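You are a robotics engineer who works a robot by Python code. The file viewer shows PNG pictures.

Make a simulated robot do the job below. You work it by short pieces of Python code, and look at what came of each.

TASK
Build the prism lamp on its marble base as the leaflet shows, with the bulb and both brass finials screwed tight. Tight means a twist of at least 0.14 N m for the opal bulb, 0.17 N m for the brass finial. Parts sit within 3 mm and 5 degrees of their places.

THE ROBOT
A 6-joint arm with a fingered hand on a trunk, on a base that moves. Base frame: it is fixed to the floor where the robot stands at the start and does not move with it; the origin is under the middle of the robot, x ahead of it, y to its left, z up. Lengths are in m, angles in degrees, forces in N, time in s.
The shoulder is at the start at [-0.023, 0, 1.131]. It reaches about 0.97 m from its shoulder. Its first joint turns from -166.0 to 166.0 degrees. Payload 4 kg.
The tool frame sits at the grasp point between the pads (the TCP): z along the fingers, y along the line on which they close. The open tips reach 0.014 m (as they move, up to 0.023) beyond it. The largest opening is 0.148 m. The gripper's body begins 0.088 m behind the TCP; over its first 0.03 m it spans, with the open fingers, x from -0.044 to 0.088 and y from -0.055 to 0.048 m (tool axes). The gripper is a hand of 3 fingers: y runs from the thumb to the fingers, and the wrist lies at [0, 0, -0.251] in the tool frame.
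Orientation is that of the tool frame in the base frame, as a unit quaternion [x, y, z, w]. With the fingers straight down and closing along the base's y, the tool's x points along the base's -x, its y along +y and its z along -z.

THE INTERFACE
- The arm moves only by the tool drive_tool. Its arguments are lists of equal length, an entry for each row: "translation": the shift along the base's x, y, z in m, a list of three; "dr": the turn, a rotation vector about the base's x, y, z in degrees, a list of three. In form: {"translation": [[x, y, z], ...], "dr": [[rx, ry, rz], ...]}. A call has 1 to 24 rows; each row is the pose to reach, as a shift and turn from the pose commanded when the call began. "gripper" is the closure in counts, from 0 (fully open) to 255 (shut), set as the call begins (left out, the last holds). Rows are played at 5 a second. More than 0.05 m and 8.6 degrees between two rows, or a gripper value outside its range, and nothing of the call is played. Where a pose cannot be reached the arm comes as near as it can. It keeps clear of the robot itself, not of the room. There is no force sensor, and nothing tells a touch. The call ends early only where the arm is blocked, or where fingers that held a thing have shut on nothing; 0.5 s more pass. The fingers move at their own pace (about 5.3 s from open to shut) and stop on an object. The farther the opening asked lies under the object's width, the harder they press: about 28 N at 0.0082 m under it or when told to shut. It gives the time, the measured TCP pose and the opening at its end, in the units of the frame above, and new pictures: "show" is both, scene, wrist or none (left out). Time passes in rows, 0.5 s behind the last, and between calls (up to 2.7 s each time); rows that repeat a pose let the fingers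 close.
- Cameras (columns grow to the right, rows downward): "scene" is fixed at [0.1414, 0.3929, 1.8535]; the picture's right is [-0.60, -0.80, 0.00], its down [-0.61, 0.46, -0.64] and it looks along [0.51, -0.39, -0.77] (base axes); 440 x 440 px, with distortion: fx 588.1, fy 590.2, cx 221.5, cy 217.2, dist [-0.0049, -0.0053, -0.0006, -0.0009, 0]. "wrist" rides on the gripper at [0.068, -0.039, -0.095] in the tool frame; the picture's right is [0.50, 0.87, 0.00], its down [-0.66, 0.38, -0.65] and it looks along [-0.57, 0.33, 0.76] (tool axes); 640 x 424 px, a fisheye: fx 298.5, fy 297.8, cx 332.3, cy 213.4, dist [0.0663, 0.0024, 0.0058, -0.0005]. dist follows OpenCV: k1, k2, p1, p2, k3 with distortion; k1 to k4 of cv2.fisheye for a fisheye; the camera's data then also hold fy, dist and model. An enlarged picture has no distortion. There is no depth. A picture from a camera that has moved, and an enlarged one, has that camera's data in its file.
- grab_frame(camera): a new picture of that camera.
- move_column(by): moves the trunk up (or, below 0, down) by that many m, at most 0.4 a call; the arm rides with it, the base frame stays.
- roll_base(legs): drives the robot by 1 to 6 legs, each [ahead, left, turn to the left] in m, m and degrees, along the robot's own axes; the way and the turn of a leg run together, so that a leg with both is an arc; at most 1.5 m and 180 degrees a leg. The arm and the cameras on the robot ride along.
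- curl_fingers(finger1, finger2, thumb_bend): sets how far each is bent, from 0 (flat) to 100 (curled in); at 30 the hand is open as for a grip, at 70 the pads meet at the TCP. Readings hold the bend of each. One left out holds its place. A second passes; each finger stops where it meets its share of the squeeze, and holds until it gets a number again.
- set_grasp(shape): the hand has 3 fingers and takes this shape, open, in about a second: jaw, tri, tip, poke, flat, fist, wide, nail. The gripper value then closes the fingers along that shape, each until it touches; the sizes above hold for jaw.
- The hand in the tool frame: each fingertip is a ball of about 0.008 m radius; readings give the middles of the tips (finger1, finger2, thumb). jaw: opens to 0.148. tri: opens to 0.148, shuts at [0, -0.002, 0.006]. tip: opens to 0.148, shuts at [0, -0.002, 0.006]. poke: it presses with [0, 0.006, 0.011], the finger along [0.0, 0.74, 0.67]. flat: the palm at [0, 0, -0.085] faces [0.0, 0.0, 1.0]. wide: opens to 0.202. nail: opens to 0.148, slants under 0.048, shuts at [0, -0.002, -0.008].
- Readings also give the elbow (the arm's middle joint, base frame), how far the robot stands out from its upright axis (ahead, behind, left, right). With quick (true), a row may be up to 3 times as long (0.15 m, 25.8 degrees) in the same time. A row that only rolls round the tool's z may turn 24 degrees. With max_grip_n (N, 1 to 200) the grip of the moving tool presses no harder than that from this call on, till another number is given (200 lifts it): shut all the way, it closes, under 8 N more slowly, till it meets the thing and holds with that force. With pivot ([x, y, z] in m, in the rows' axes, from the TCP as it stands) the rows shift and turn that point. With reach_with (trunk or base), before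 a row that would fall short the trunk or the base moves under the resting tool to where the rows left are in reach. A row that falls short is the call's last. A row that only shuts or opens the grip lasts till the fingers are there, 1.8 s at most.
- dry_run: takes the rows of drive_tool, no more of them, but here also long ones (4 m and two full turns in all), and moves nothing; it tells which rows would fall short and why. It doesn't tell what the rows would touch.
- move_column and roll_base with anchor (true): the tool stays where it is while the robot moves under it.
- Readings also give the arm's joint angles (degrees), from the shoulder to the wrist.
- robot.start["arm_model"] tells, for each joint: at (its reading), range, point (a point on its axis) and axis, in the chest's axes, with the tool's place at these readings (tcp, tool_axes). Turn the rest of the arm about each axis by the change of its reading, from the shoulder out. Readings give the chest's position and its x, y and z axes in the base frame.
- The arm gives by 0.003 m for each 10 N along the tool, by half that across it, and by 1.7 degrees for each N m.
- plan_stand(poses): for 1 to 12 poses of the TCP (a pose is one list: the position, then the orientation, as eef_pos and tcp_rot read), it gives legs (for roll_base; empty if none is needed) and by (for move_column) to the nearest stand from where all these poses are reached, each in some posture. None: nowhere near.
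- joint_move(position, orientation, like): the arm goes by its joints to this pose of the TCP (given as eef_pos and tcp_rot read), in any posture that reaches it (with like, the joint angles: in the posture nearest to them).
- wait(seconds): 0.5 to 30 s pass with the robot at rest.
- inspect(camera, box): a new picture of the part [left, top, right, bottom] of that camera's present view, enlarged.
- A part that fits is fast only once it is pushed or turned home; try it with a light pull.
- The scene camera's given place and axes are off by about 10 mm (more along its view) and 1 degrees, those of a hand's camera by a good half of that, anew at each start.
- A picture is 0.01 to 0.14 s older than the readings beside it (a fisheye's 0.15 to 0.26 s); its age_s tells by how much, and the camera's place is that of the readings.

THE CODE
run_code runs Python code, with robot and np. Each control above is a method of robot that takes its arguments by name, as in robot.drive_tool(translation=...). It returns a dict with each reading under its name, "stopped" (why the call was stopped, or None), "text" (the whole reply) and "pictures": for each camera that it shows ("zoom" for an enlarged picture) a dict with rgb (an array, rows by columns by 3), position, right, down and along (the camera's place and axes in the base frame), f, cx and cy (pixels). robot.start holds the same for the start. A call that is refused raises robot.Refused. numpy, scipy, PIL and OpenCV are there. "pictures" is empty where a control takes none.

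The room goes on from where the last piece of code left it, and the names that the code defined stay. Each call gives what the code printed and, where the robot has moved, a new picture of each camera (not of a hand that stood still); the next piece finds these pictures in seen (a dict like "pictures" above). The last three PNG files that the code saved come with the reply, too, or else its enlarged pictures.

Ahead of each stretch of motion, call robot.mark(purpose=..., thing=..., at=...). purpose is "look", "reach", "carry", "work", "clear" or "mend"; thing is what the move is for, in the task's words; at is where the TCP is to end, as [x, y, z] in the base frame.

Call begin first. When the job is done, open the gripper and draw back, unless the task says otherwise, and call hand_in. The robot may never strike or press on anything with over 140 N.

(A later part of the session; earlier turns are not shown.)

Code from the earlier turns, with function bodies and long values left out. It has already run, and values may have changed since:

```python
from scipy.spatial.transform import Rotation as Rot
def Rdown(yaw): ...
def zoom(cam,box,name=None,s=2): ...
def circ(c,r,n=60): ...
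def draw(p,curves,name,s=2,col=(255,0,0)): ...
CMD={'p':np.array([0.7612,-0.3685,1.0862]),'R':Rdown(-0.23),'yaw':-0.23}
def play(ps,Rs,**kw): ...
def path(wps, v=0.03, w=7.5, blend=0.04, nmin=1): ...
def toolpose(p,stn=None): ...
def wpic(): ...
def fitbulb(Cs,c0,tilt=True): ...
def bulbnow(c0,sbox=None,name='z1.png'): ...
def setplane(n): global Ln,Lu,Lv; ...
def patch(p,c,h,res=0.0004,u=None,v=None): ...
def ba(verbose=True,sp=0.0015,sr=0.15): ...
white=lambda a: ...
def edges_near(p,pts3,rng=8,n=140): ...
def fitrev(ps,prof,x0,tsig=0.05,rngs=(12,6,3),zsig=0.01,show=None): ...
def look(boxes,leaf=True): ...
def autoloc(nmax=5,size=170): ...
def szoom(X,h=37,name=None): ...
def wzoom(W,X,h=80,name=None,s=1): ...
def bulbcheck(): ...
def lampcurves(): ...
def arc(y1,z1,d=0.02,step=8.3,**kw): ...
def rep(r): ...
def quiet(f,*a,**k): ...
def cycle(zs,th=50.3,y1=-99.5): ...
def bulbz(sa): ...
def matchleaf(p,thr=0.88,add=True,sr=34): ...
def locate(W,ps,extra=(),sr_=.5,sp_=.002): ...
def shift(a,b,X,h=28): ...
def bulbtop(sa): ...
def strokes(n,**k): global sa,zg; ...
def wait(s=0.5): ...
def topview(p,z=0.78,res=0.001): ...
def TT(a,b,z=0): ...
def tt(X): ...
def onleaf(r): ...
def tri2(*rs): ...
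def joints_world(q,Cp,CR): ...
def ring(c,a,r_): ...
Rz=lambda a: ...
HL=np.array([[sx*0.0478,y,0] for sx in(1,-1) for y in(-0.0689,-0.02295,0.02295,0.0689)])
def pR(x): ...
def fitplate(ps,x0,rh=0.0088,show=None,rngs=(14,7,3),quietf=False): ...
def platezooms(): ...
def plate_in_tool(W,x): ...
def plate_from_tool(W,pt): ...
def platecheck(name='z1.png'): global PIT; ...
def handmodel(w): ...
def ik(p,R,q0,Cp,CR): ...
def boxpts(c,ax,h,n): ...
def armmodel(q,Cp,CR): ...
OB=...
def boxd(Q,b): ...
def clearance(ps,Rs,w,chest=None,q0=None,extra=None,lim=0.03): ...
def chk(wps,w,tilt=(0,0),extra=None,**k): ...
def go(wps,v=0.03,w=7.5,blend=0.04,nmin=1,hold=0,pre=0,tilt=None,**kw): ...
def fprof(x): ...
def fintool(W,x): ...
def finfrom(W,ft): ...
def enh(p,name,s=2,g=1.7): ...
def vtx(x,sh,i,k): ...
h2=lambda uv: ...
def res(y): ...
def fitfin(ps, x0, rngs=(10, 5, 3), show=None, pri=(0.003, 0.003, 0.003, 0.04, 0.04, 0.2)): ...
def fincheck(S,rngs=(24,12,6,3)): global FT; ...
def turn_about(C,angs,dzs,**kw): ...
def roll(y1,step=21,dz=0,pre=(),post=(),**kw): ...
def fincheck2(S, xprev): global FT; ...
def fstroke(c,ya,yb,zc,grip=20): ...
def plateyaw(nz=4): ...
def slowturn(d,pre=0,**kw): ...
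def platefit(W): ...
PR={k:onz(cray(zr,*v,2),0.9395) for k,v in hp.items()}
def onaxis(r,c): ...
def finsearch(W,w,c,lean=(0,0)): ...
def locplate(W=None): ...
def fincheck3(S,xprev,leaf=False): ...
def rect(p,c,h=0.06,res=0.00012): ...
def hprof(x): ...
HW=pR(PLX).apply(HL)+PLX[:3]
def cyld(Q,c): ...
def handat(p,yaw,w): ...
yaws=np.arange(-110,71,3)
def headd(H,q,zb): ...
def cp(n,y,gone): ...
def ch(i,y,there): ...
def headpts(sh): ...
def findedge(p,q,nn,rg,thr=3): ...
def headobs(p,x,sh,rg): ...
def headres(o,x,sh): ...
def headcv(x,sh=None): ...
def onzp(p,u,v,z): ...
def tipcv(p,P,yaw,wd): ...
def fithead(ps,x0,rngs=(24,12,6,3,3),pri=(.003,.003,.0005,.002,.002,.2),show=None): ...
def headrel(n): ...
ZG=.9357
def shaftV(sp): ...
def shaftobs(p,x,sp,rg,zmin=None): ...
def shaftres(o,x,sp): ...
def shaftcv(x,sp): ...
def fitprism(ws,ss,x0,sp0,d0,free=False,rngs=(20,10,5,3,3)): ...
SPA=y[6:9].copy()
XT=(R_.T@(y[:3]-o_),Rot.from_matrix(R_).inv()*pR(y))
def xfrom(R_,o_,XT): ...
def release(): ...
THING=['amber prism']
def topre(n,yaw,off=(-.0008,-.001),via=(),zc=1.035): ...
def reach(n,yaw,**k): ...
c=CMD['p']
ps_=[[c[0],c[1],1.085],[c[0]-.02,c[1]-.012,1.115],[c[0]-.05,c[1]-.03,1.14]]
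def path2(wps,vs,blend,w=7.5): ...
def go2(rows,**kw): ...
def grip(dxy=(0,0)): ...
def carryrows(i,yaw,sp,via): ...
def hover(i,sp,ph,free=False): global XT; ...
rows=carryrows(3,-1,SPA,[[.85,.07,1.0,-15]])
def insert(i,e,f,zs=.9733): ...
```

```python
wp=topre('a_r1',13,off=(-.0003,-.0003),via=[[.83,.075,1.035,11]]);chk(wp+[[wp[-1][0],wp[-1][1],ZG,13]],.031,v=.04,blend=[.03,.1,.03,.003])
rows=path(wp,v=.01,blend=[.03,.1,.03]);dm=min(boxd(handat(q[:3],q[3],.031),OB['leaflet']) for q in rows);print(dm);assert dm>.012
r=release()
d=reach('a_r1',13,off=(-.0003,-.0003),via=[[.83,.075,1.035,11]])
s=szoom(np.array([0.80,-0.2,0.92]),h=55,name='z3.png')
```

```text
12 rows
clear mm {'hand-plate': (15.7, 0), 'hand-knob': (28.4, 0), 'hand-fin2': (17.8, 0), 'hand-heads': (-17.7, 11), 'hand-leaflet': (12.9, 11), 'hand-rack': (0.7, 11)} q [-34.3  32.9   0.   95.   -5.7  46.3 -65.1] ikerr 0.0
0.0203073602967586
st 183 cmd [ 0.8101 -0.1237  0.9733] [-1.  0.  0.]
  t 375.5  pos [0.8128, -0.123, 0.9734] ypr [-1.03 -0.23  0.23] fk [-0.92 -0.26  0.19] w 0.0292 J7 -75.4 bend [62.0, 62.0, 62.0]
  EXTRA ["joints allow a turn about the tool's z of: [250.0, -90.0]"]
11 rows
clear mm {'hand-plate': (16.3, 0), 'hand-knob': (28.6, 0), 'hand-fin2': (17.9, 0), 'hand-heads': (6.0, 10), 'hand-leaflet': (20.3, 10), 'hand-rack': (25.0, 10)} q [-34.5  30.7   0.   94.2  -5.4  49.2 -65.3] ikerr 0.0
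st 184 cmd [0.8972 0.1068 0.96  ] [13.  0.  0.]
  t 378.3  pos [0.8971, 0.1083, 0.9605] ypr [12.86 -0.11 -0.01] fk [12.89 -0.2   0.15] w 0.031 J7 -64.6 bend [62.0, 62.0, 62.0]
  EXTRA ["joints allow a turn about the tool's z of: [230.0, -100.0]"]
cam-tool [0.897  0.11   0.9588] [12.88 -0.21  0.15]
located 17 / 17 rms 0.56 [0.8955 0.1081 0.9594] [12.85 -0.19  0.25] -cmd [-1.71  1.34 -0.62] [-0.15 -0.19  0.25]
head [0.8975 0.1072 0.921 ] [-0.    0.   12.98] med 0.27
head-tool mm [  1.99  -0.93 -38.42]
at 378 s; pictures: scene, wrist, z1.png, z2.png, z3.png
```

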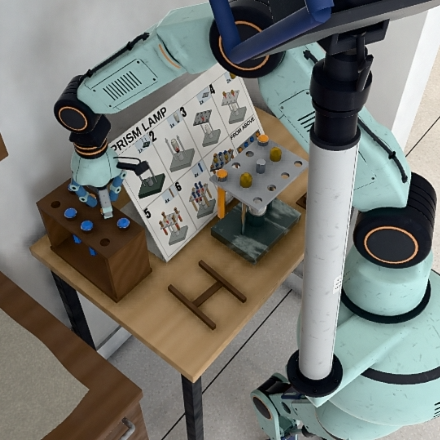

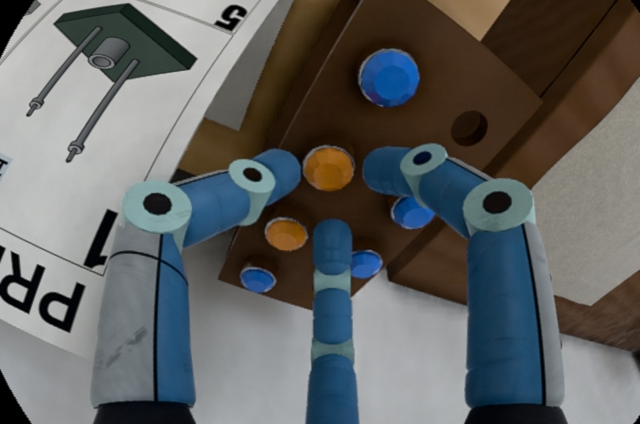

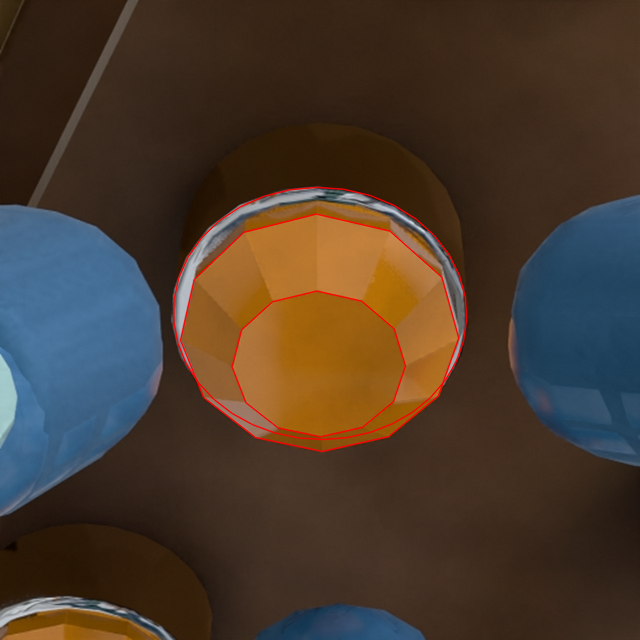

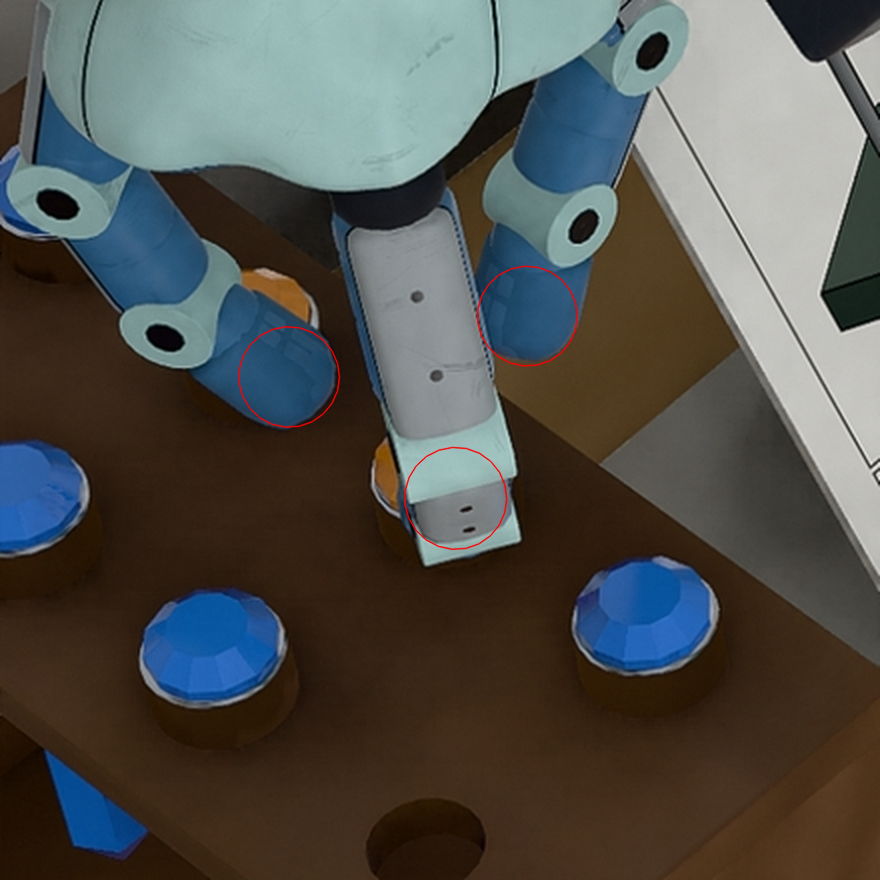

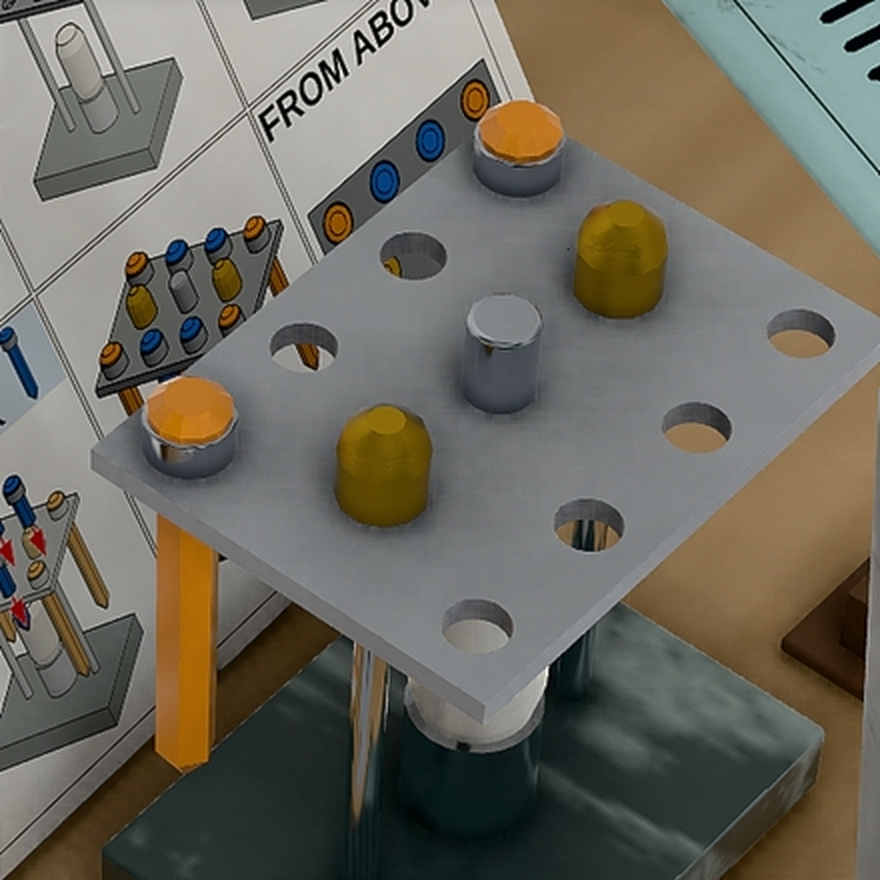

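```python
def down(n,dx,dy,dz=0):
    c=CMD['p'];yw=CMD['yaw'];go([[c[0]+dx,c[1]+dy,.95,yw],[c[0]+dx,c[1]+dy,ZG+dz,yw]],v=.012,blend=.003);W,x=headrel(n);return x[:3]-toolpose(W)[1]
d=down('a_r1',.0016,-.0008,.0007)
rows=carryrows(4,42,SPA,[[.765,0.0,1.012,27]]);play(list(rows[:,:3])+[[HW[4,0],HW[4,1],.9733]],[Rdown(y) for y in rows[:,3]]+[Rdown(42)],dry=True);clearance([[HW[4,0],HW[4,1],.9733]],[Rdown(42)],.031)
```

```text
st 185 cmd [0.8988 0.106  0.9364] [13.  0.  0.]
  t 379.2  pos [0.8998, 0.1062, 0.9347] ypr [12.86 -0.11 -0.01] fk [12.85 -0.26  0.11] w 0.031 J7 -64.7 bend [62.0, 62.0, 62.0]
  EXTRA ["joints allow a turn about the tool's z of: [230.0, -100.0]"]
cam-tool [0.8983 0.108  0.9338] [12.82 -0.13  0.08]
head [0.898  0.1091 0.9175] [ 0.   -0.   12.85] med 0.44
head-tool mm [ -0.35   1.09 -16.29]
22 rows
clear mm {'hand-rack': (9.8, 0), 'hand-heads': (-9.2, 0), 'hand-leaflet': (17.4, 0), 'held-rack': (-31.4, 0), 'held-heads': (-18.0, 4), 'held-fin2': (23.4, 15), 'held-knob': (26.9, 16), 'held-plate': (5.8, 21), 'held-fin1': (28.1, 20)} q [  17.5  -13.5    0.   126.9    2.5   59.7 -150.9] ikerr 0.0
every row is in reach
fingertips at the last pose, as now bent (base frame): [[0.728, -0.283, 0.967], [0.757, -0.256, 0.967], [0.765, -0.295, 0.967]]
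clear mm {'hand-plate': (1.1, 0), 'hand-knob': (20.2, 0), 'hand-fin1': (6.2, 0)} q [  16.6    2.     0.   138.6    3.8   32.5 -151.9] ikerr 0.0
at 379 s; pictures: scene, wrist, z1.png
```

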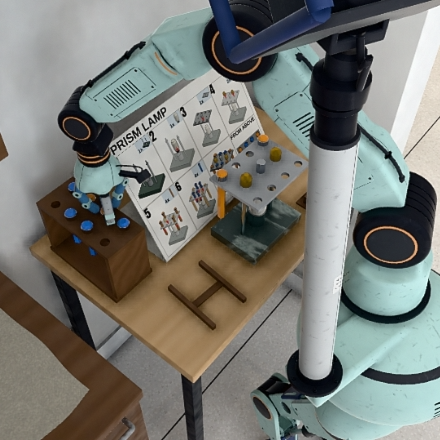

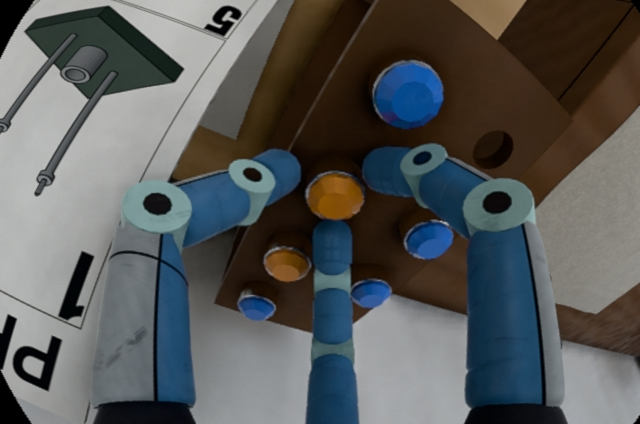

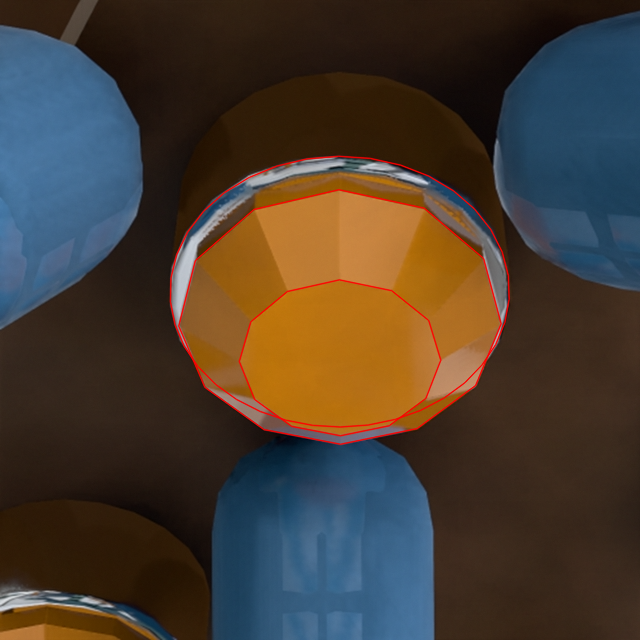

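```python
def grip(d=(0,0,0)):
    c=CMD['p']+d;n=2 if np.any(d) else 1;r=play([c]*n,[CMD['R']]*n,gripper=255,max_grip_n=15);assert .017<r['width']<.024,r['width'];return r
def carry(i,yaw,sp,via,ph,free=False):
    rows=carryrows(i,yaw,sp,via);robot.mark(purpose='carry',thing=THING[0],at=[HW[i,0],HW[i,1],.9735]);go2(rows);return hover(i,sp,ph,free)
r=grip((-.0003,.0007,-.0005))
y,X,tip=carry(4,42,SPA,[[.765,0.0,1.012,27]],42.8+29)
```

```text
st 186 cmd [0.8985 0.1067 0.9359] [13.  0.  0.]
  t 380.7  pos [0.9004, 0.1073, 0.935] ypr [12.86 -0.11 -0.01] fk [12.94 -0.26  0.09] w 0.0217 J7 -64.7 bend [65.0, 66.0, 64.0]
  EXTRA ["joints allow a turn about the tool's z of: [230.0, -100.0]"]
22 rows
clear mm {'hand-rack': (9.3, 0), 'hand-heads': (-9.7, 0), 'hand-leaflet': (17.9, 0), 'held-rack': (-32.1, 0), 'held-heads': (-17.7, 5), 'held-fin2': (23.4, 15), 'held-knob': (26.9, 16), 'held-plate': (5.8, 21), 'held-fin1': (28.1, 20)} q [  17.5  -13.5    0.   126.9    2.5   59.7 -150.9] ikerr 0.0
st 187 cmd [ 0.7472 -0.2773  1.1152] [42.  0.  0.]
  t 385.5  pos [0.7482, -0.2758, 1.1138] ypr [41.84 -0.21 -0.08] fk [41.79 -0.32 -0.1 ] w 0.0212 J7 -150.3 bend [65.0, 66.0, 65.0]
  EXTRA ["joints allow a turn about the tool's z of: [320.0, -20.0]"]
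cam-tool [ 0.7482 -0.275   1.1141] [41.92 -0.27 -0.07]
located 47 / 47 rms 0.22 [ 0.7478 -0.2755  1.1156] [41.86 -0.33 -0.11] -cmd [0.62 1.8  0.37] [-0.14 -0.33 -0.11]
plate [ 0.7798 -0.1998  0.9582] lean/yaw [-0.1718  0.0578 11.9795] dr 0.07 n 209 med 0.29
head [ 0.7472 -0.2755  1.1019] [-0.   -0.01 72.03] med 0.57
prism [ 0.7473 -0.2748  1.1002] lean/yaw [-0.27 -1.21 71.37] shape [0.0087 0.122  0.136 ] d [-0.09 -0.03 -1.27] tip [ 0.7479 -0.2719  0.9642] med 0.33
head-hole [ -0.42   2.98 142.01] tip-hole [0.22 5.86 6.03] in tool [-0.06  0.87 14.1 ] hole seen [-0.39  0.62  0.05]
at 386 s; pictures: scene, wrist, z1.png, z2.png
```

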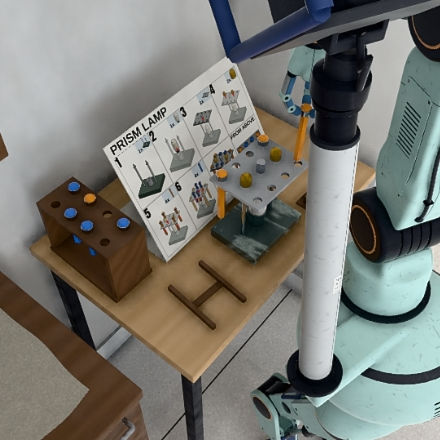

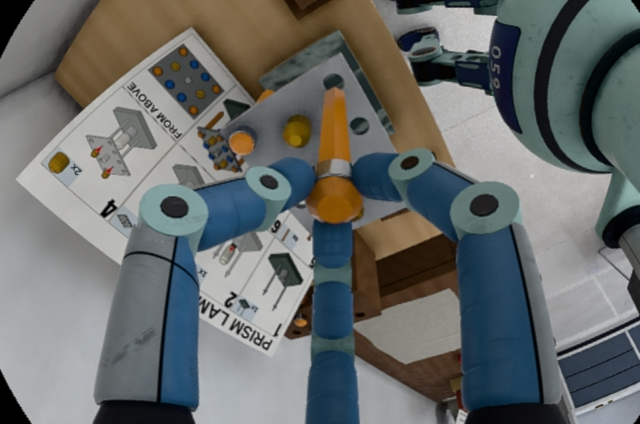

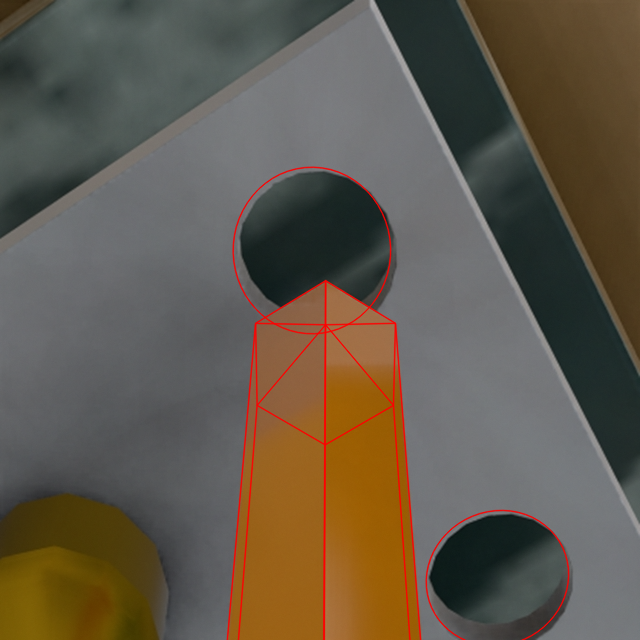

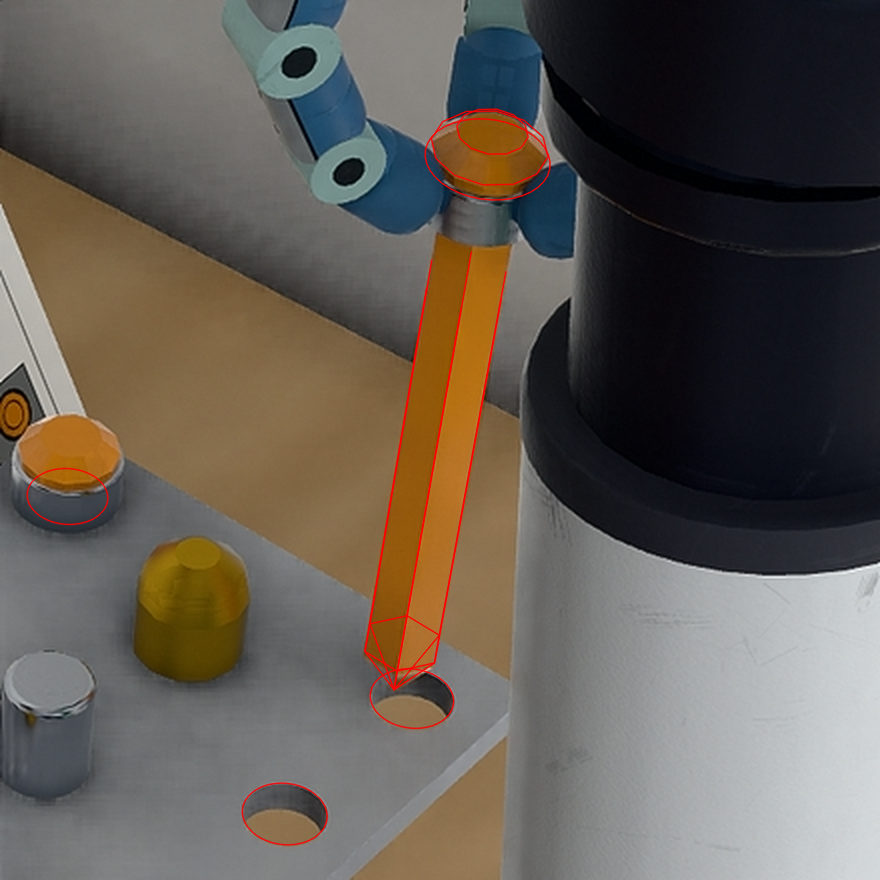

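```python
def insert(i,e,f,zs=.9733):
    c=CMD['p'];yw=CMD['yaw'];h=HW[i]
    rows=path2([[e[0],e[1],c[2]-.009,yw],[e[0],e[1],c[2]-.032,yw],[f[0],f[1],zs+.012,yw],[f[0],f[1],zs,yw]],[.007,.008,.015,.009],[.003,.006,.006]);go2(rows)
    try: W=autoloc()[0]
    except Exception as ex: print('noloc');W=wpic()
    R_,o_=toolpose(W);x=xfrom(R_,o_,XT);w=zoom('wrist',[275,125,390,240]);s=szoom(h,h=37)
    x2=fithead([w],x,rngs=(10,5,3),pri=(.002,.002,.002,.01,.01,.2),show=['z1.png']);draw(s,[circ(q,.00905) for q in HW]+headcv(np.r_[h,0,0,x[5]]),'z2.png',2);print('head-hole',((x2[:3]-h)*1e3).round(2),'slip',((x2[:3]-x[:3])*1e3).round(2))
insert(4,(.7467,-.2814),(.7471,-.2786))
```

```text
st 188 cmd [ 0.7471 -0.2786  0.9733] [42.  0.  0.]
  t 388.8  pos [0.7487, -0.2779, 0.9737] ypr [41.84 -0.21 -0.08] fk [41.89 -0.33 -0.02] w 0.0209 J7 -152.0 bend [65.0, 66.0, 65.0]
  EXTRA ["joints allow a turn about the tool's z of: [320.0, -20.0]"]
cam-tool [ 0.7475 -0.2785  0.9722] [41.87 -0.26 -0.04]
located 22 / 22 rms 0.34 [ 0.7474 -0.2781  0.9743] [41.82 -0.35 -0.08] -cmd [0.27 0.48 0.97] [-0.18 -0.35 -0.08]
head [ 0.7468 -0.277   0.96  ] [-0.22 -1.34 71.79] med 0.24
head-hole [-0.94  0.73  1.8 ] slip [-0.14  0.38 -0.19]
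at 389 s; pictures: scene, wrist, z1.png, z2.png
```

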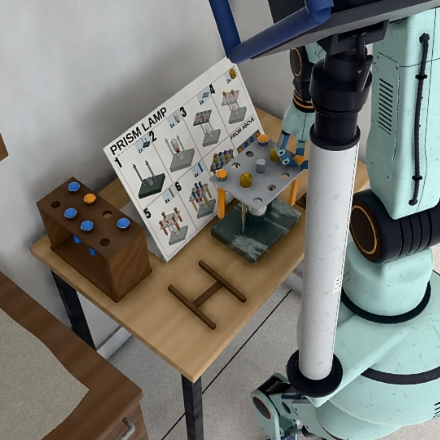

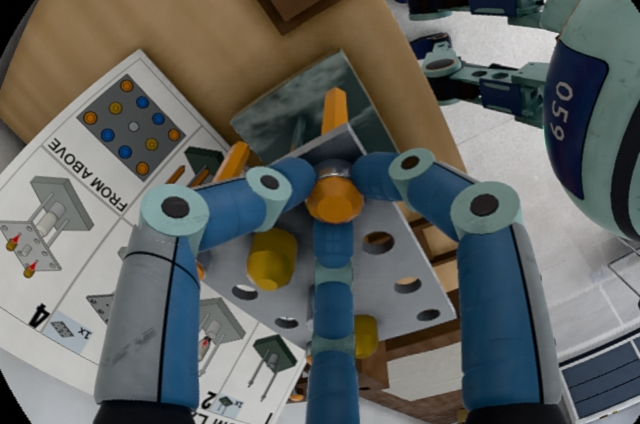

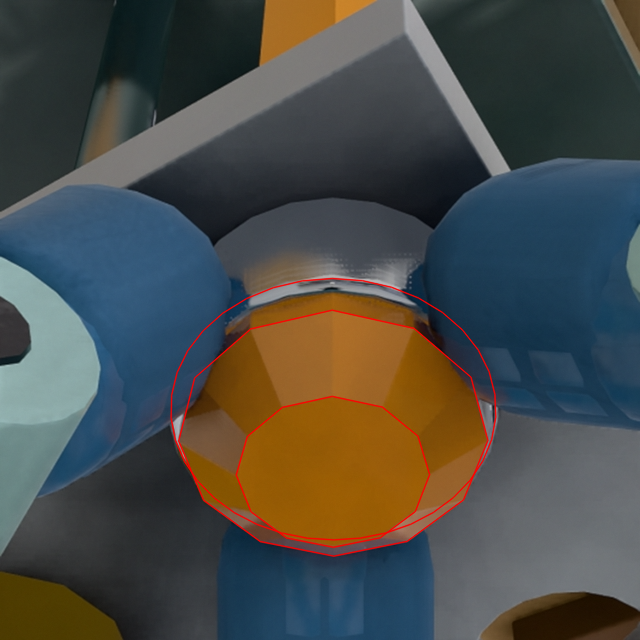

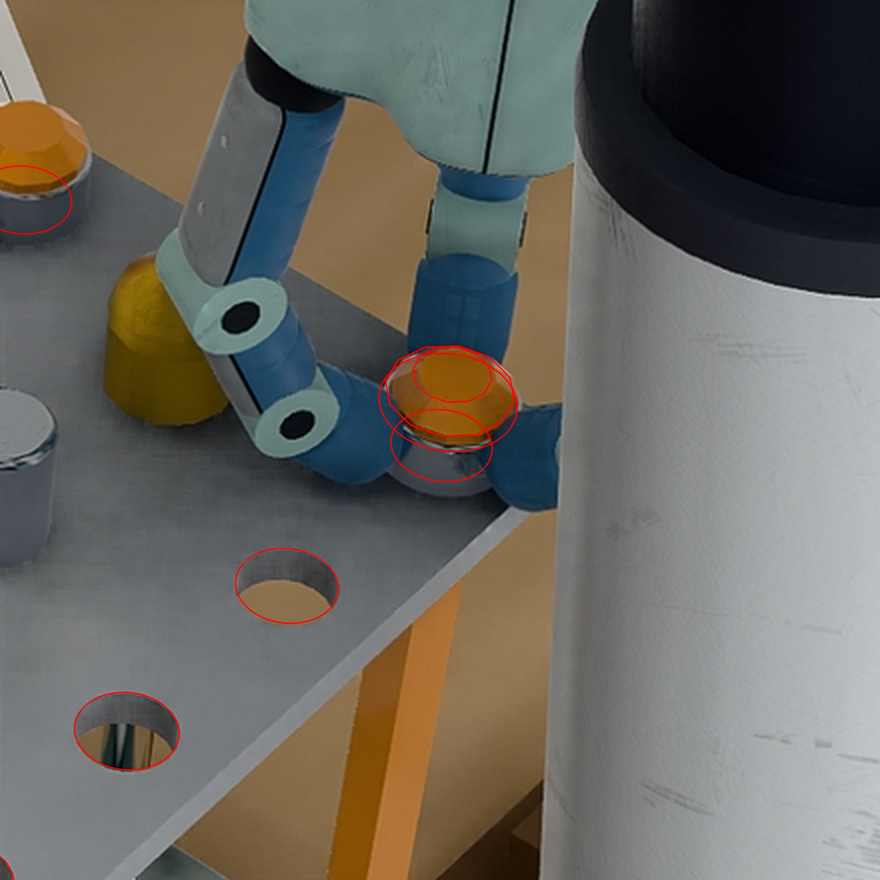

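```python
def leafmin(wp):
    rows=path(wp+[[wp[-1][0],wp[-1][1],ZG,wp[-1][3]]],v=.008,blend=[.03]+[.1]*(len(wp)-3)+[.03,.002]);ds=[boxd(handat(q[:3],q[3],.031),OB['leaflet']) for q in rows];print(np.round(np.array(ds[-32:])*1e3).astype(int));return min(ds)
kw=dict(off=(0,-.0005),via=[[.83,.10,1.045,40]],zc=1.04)
dm=leafmin(topre('a_r2',40,**kw));assert dm>.012
r=release()
d=reach('a_r2',40,**kw)
s=szoom(np.array([0.80,-0.2,0.92]),h=55,name='z3.png')
```

```text
[117 113 109 104 100  96  92  87  82  76  71  65  58  52  45  38  32  26  21  17  14  13  12  11  10  10  11  12  13  14  14  14]
Traceback (most recent call last):
  File "code116", line 4, in <module>
    dm=leafmin(topre('a_r2',40,**kw));assert dm>.012
                                             ^^^^^^^
AssertionError
at 389 s; pictures: none, as the robot has not moved
```

```python
gone=['a_l0','a_l3','a_r1']
def leafv(n,y): return min(boxd(handat(np.r_[PR[n][:2],z_],y,.031),OB['leaflet']) for z_ in np.arange(.936,1.05,.008))
for y_ in yaws[::1]:
    if y_>-85 and cp('a_r2',y_,gone)>.004: print(y_,round(cp('a_r2',y_,gone+['fix'])*1e3,1),round(leafv('a_r2',y_)*1e3,1),[round(ch(7,y_+k,[0,3,4])*1e3,1) if y_+k in yaws else None for k in(-30,30)])
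```

```text
-83 11.1 8.0 [None, np.float64(-0.7)]
-80 9.6 10.4 [np.float64(16.7), np.float64(-2.3)]
-77 8.1 12.8 [np.float64(18.3), np.float64(-3.5)]
-74 6.7 13.8 [np.float64(19.9), np.float64(-4.5)]
-71 5.4 13.9 [np.float64(21.3), np.float64(-5.0)]
-68 4.2 14.1 [np.float64(21.8), np.float64(-5.0)]
25 12.4 0.9 [np.float64(8.4), np.float64(4.2)]
28 14.0 2.2 [np.float64(10.1), np.float64(2.8)]
31 14.1 3.7 [np.float64(11.7), np.float64(1.5)]
34 12.6 5.7 [np.float64(13.4), np.float64(0.3)]
37 11.1 8.0 [np.float64(15.1), np.float64(-0.7)]
40 9.6 10.4 [np.float64(16.7), np.float64(-2.3)]
43 8.1 12.8 [np.float64(18.3), None]
46 6.7 13.8 [np.float64(19.9), None]
49 5.4 13.9 [np.float64(21.3), None]
52 4.2 14.1 [np.float64(21.8), None]
at 389 s; pictures: none, as the robot has not moved
```

```python
kw=dict(off=(0,-.0003),via=[[.83,.11,1.045,43]],zc=1.04)
dm=leafmin(topre('a_r2',43,**kw));assert dm>.0115
r=release()
d=reach('a_r2',43,**kw)
s=szoom(np.array([0.93,0.07,1.0]),h=45,name='z3.png')
```

```text
[115 111 107 103 100  96  91  87  82  77  71  66  59  53  47  40  34  28  23  19  16  15  14  13  13  13  13  14  15  16  14  14]
st 189 cmd [ 0.7471 -0.2786  0.9733] [42.  0.  0.]
  t 390.0  pos [0.7487, -0.2778, 0.9741] ypr [41.84 -0.32 -0.12] fk [41.9  -0.33 -0.03] w 0.0306 J7 -152.0 bend [62.0, 62.0, 61.0]
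  EXTRA ["joints allow a turn about the tool's z of: [320.0, -20.0]"]
17 rows
clear mm {'hand-plate': (16.6, 0), 'hand-knob': (26.8, 0), 'hand-fin1': (11.5, 0), 'hand-leaflet': (12.6, 15), 'hand-heads': (6.0, 16), 'hand-rack': (25.0, 16)} q [-32.7  36.9   0.   82.2  -4.8  54.9 -97.9] ikerr 0.0
st 190 cmd [0.9462 0.1178 0.96  ] [43.  0.  0.]
  t 393.9  pos [0.9498, 0.1172, 0.958] ypr [42.71 -0.08  0.21] fk [42.86 -0.2   0.15] w 0.0311 J7 -97.6 bend [62.0, 62.0, 61.0]
  EXTRA ["joints allow a turn about the tool's z of: [270.0, -70.0]"]
cam-tool [0.9473 0.1167 0.9572] [42.78 -0.25  0.24]
few matches 0
head [0.9467 0.1198 0.9191] [-0.   -0.   12.99] med 0.29
head-tool mm [ -0.57   3.11 -38.06]
at 394 s; pictures: scene, wrist, z1.png, z2.png, z3.png
```

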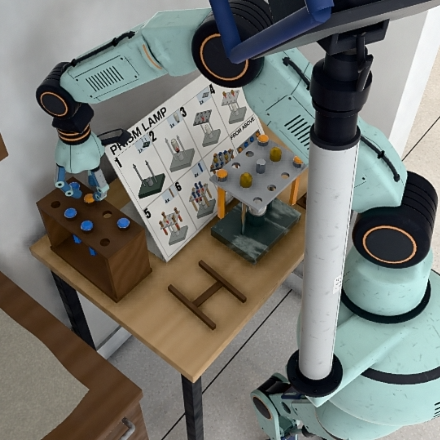

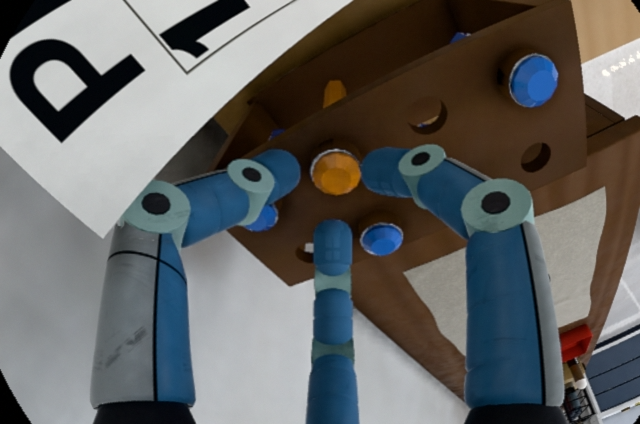

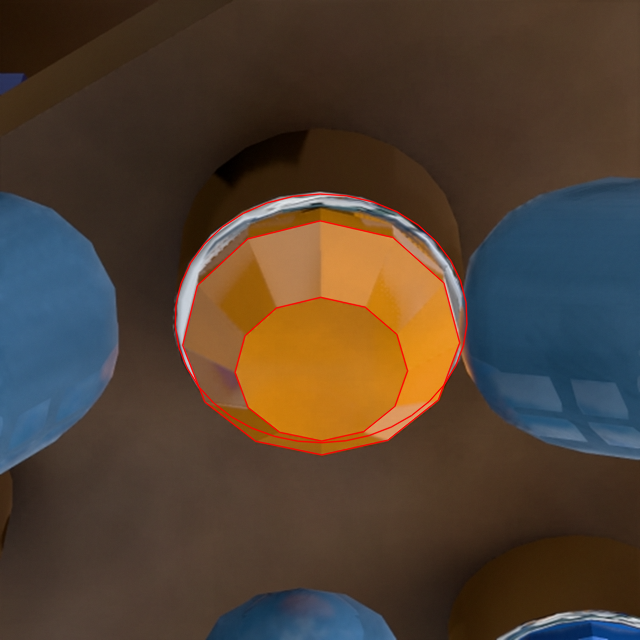

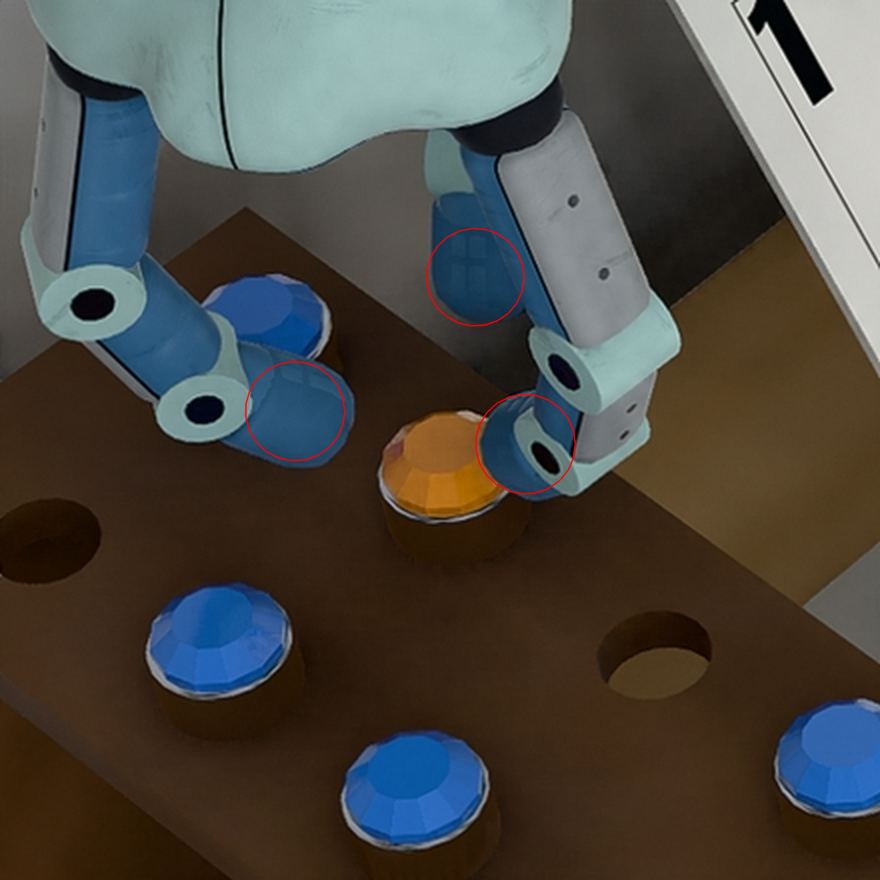

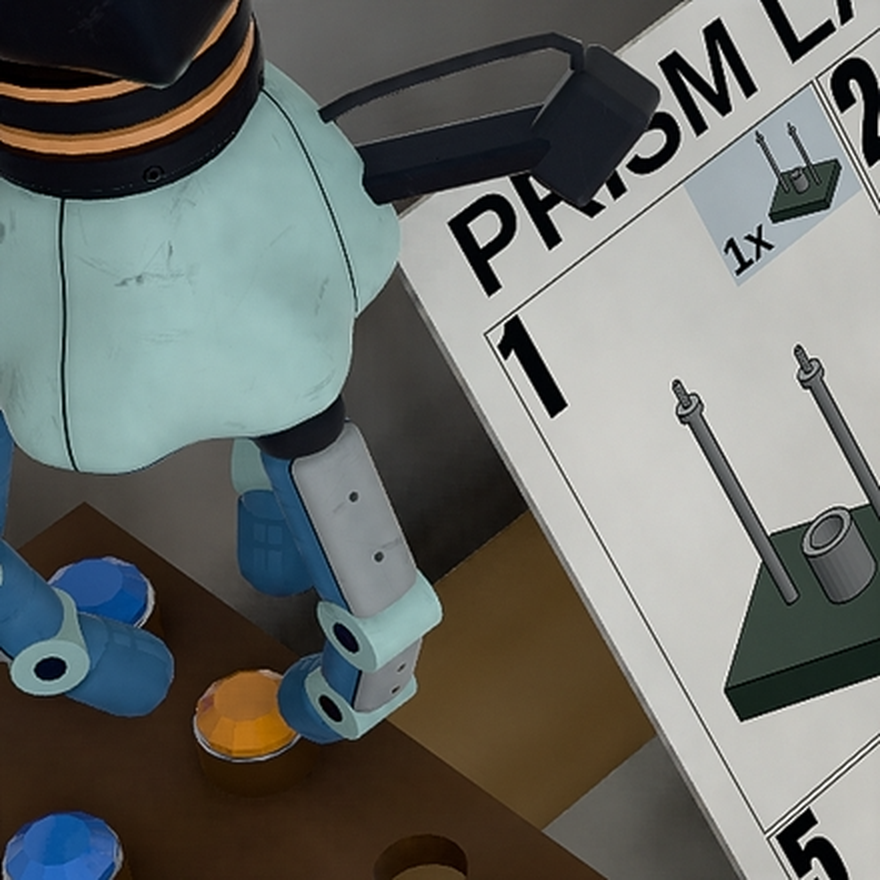

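```python
d=down('a_r2',-.0003,.0018,.0003)
rows=carryrows(7,12,SPA,[[.80,0.08,1.005,28]]);play(list(rows[:,:3])+[[HW[7,0],HW[7,1],1.03],[HW[7,0]-.002,HW[7,1],.9733]],[Rdown(y) for y in rows[:,3]]+[Rdown(12)]*2,dry=True);clearance([[HW[7,0],HW[7,1],.9733]],[Rdown(12)],.031)
print(rows[6:12])
```

```text
st 191 cmd [0.9459 0.1196 0.936 ] [43.  0.  0.]
  t 395.0  pos [0.9494, 0.119, 0.936] ypr [42.71 -0.23  0.28] fk [42.74 -0.23  0.18] w 0.0311 J7 -97.2 bend [62.0, 62.0, 61.0]
  EXTRA ["joints allow a turn about the tool's z of: [270.0, -70.0]"]
cam-tool [0.9468 0.12   0.9361] [42.76 -0.18  0.26]
head [0.9456 0.12   0.9181] [-0.   -0.   12.91] med 0.25
head-tool mm [ -1.24   0.04 -18.02]
20 rows
clear mm {'hand-rack': (9.6, 0), 'hand-heads': (-9.4, 0), 'hand-leaflet': (15.3, 2), 'held-rack': (-34.2, 0), 'held-heads': (-17.6, 3), 'held-plate': (5.8, 19), 'held-fin2': (27.5, 18)} q [-11.7 -19.5   0.  132.2  -1.7  60.1 -89.7] ikerr 0.0
every row is in reach
fingertips at the last pose, as now bent (base frame): [[0.697, -0.137, 0.967], [0.736, -0.128, 0.967], [0.724, -0.166, 0.967]]
clear mm {'hand-plate': (1.0, 0), 'hand-fin2': (14.6, 0)} q [-10.8  -2.7   0.  144.8  -2.7  30.8 -89.2] ikerr 0.0
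[[ 0.9459  0.1196  1.07   43.    ]
 [ 0.9456  0.1196  1.0919 42.9719]
 [ 0.9221  0.1132  1.1144 40.5574]
 [ 0.8807  0.1019  1.1284 36.2956]
 [ 0.8405  0.0861  1.1413 31.9826]
 [ 0.8066  0.058   1.1503 27.7773]]
at 395 s; pictures: scene, wrist, z1.png
```

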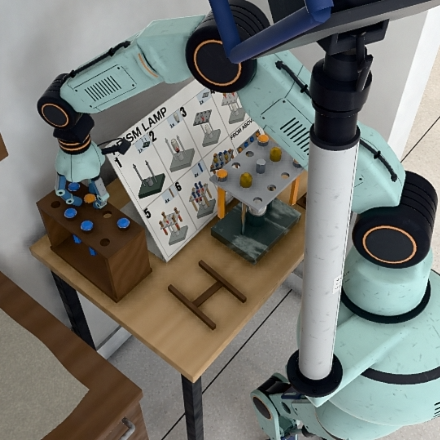

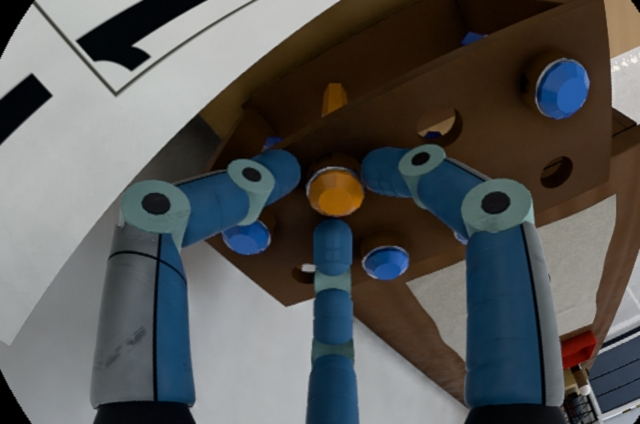

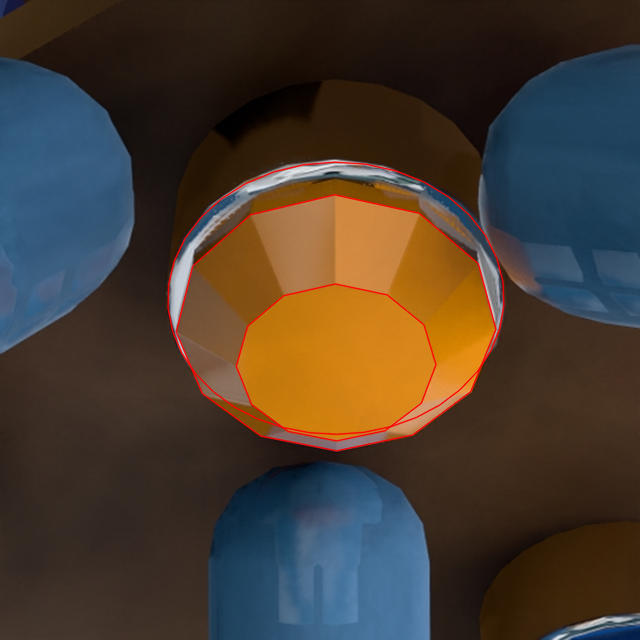

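```python
s=szoom(PR['a_r2']);draw(s,tipcv(s,np.r_[PR['a_r2'][:2]-d[:2],.9357],43,.031),'z2.png',2)
```

```text
at 395 s; pictures: z2.png
```

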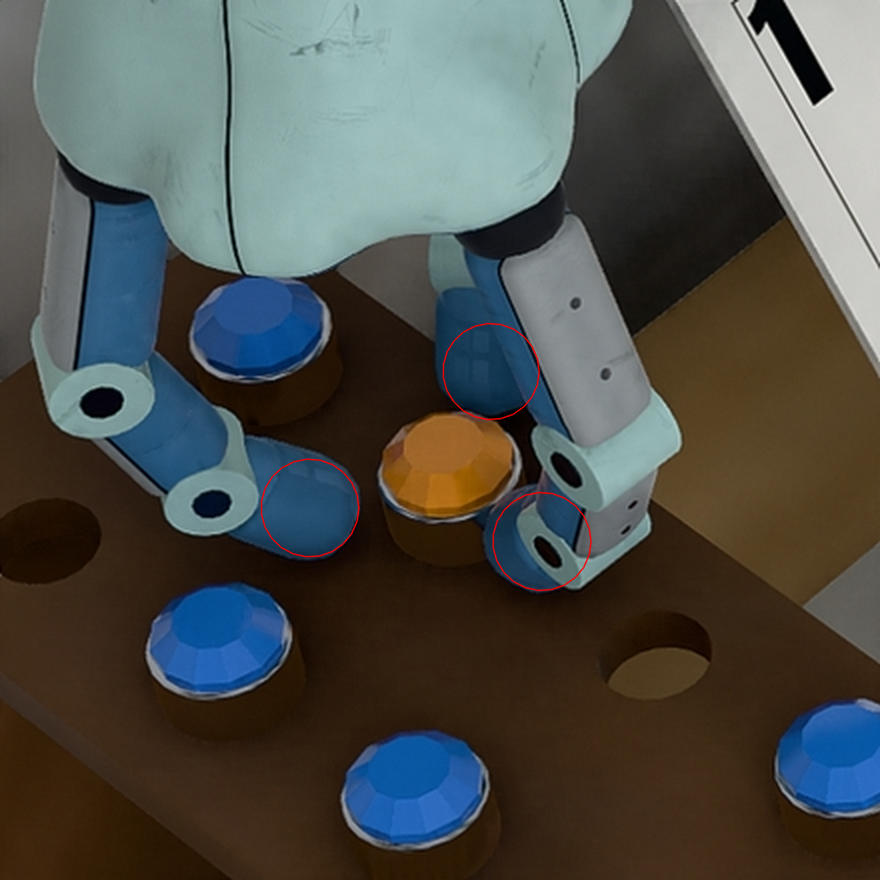

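```python
r=grip((-.0012,-.0004,-.0003))
y,X,tip=carry(7,12,SPA,[[.80,0.08,1.005,28]],42.8-31)
```

```text
st 192 cmd [0.9447 0.1192 0.9357] [43.  0.  0.]
  t 396.0  pos [0.9472, 0.1192, 0.9359] ypr [42.71 -0.23  0.28] fk [42.77 -0.22  0.16] w 0.0216 J7 -97.2 bend [65.0, 65.0, 64.0]
  EXTRA ["joints allow a turn about the tool's z of: [270.0, -70.0]"]
20 rows
clear mm {'hand-rack': (9.3, 0), 'hand-heads': (-9.7, 0), 'hand-leaflet': (14.4, 2), 'held-rack': (-34.1, 0), 'held-heads': (-17.5, 4), 'held-plate': (5.8, 19), 'held-fin2': (27.5, 18)} q [-11.7 -19.5   0.  132.2  -1.7  60.2 -89.7] ikerr 0.0
st 193 cmd [ 0.718  -0.1426  1.1153] [12.  0.  0.]
  t 400.5  pos [0.72, -0.1425, 1.1157] ypr [12.17  0.22  0.14] fk [12.22  0.08  0.06] w 0.0221 J7 -89.5 bend [66.0, 65.0, 64.0]
  EXTRA ["joints allow a turn about the tool's z of: [260.0, -80.0]"]
cam-tool [ 0.7178 -0.1419  1.1158] [12.14  0.16  0.06]
located 28 / 28 rms 0.25 [ 0.7179 -0.1422  1.1162] [12.22  0.07  0.06] -cmd [-0.16  0.35  0.89] [0.22 0.07 0.06]
plate [ 0.7798 -0.2002  0.9582] lean/yaw [-0.2336 -0.1884 12.1932] dr 0.06 n 362 med 0.27
head [ 0.7189 -0.1424  1.1017] [ 0.01 -0.01 12.48] med 0.32
prism [ 0.7186 -0.1425  1.1011] lean/yaw [ 0.25 -0.49 12.2 ] shape [0.0087 0.122  0.136 ] d [-0.18 -0.19 -0.69] tip [ 0.718  -0.1413  0.9651] med 0.27
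head-hole [  0.11   0.64 142.82] tip-hole [-0.49  1.8   6.81] in tool [-0.95 -0.21 14.4 ] hole seen [ 0.01  0.12 -0.06]
at 401 s; pictures: scene, wrist, z1.png, z2.png
```

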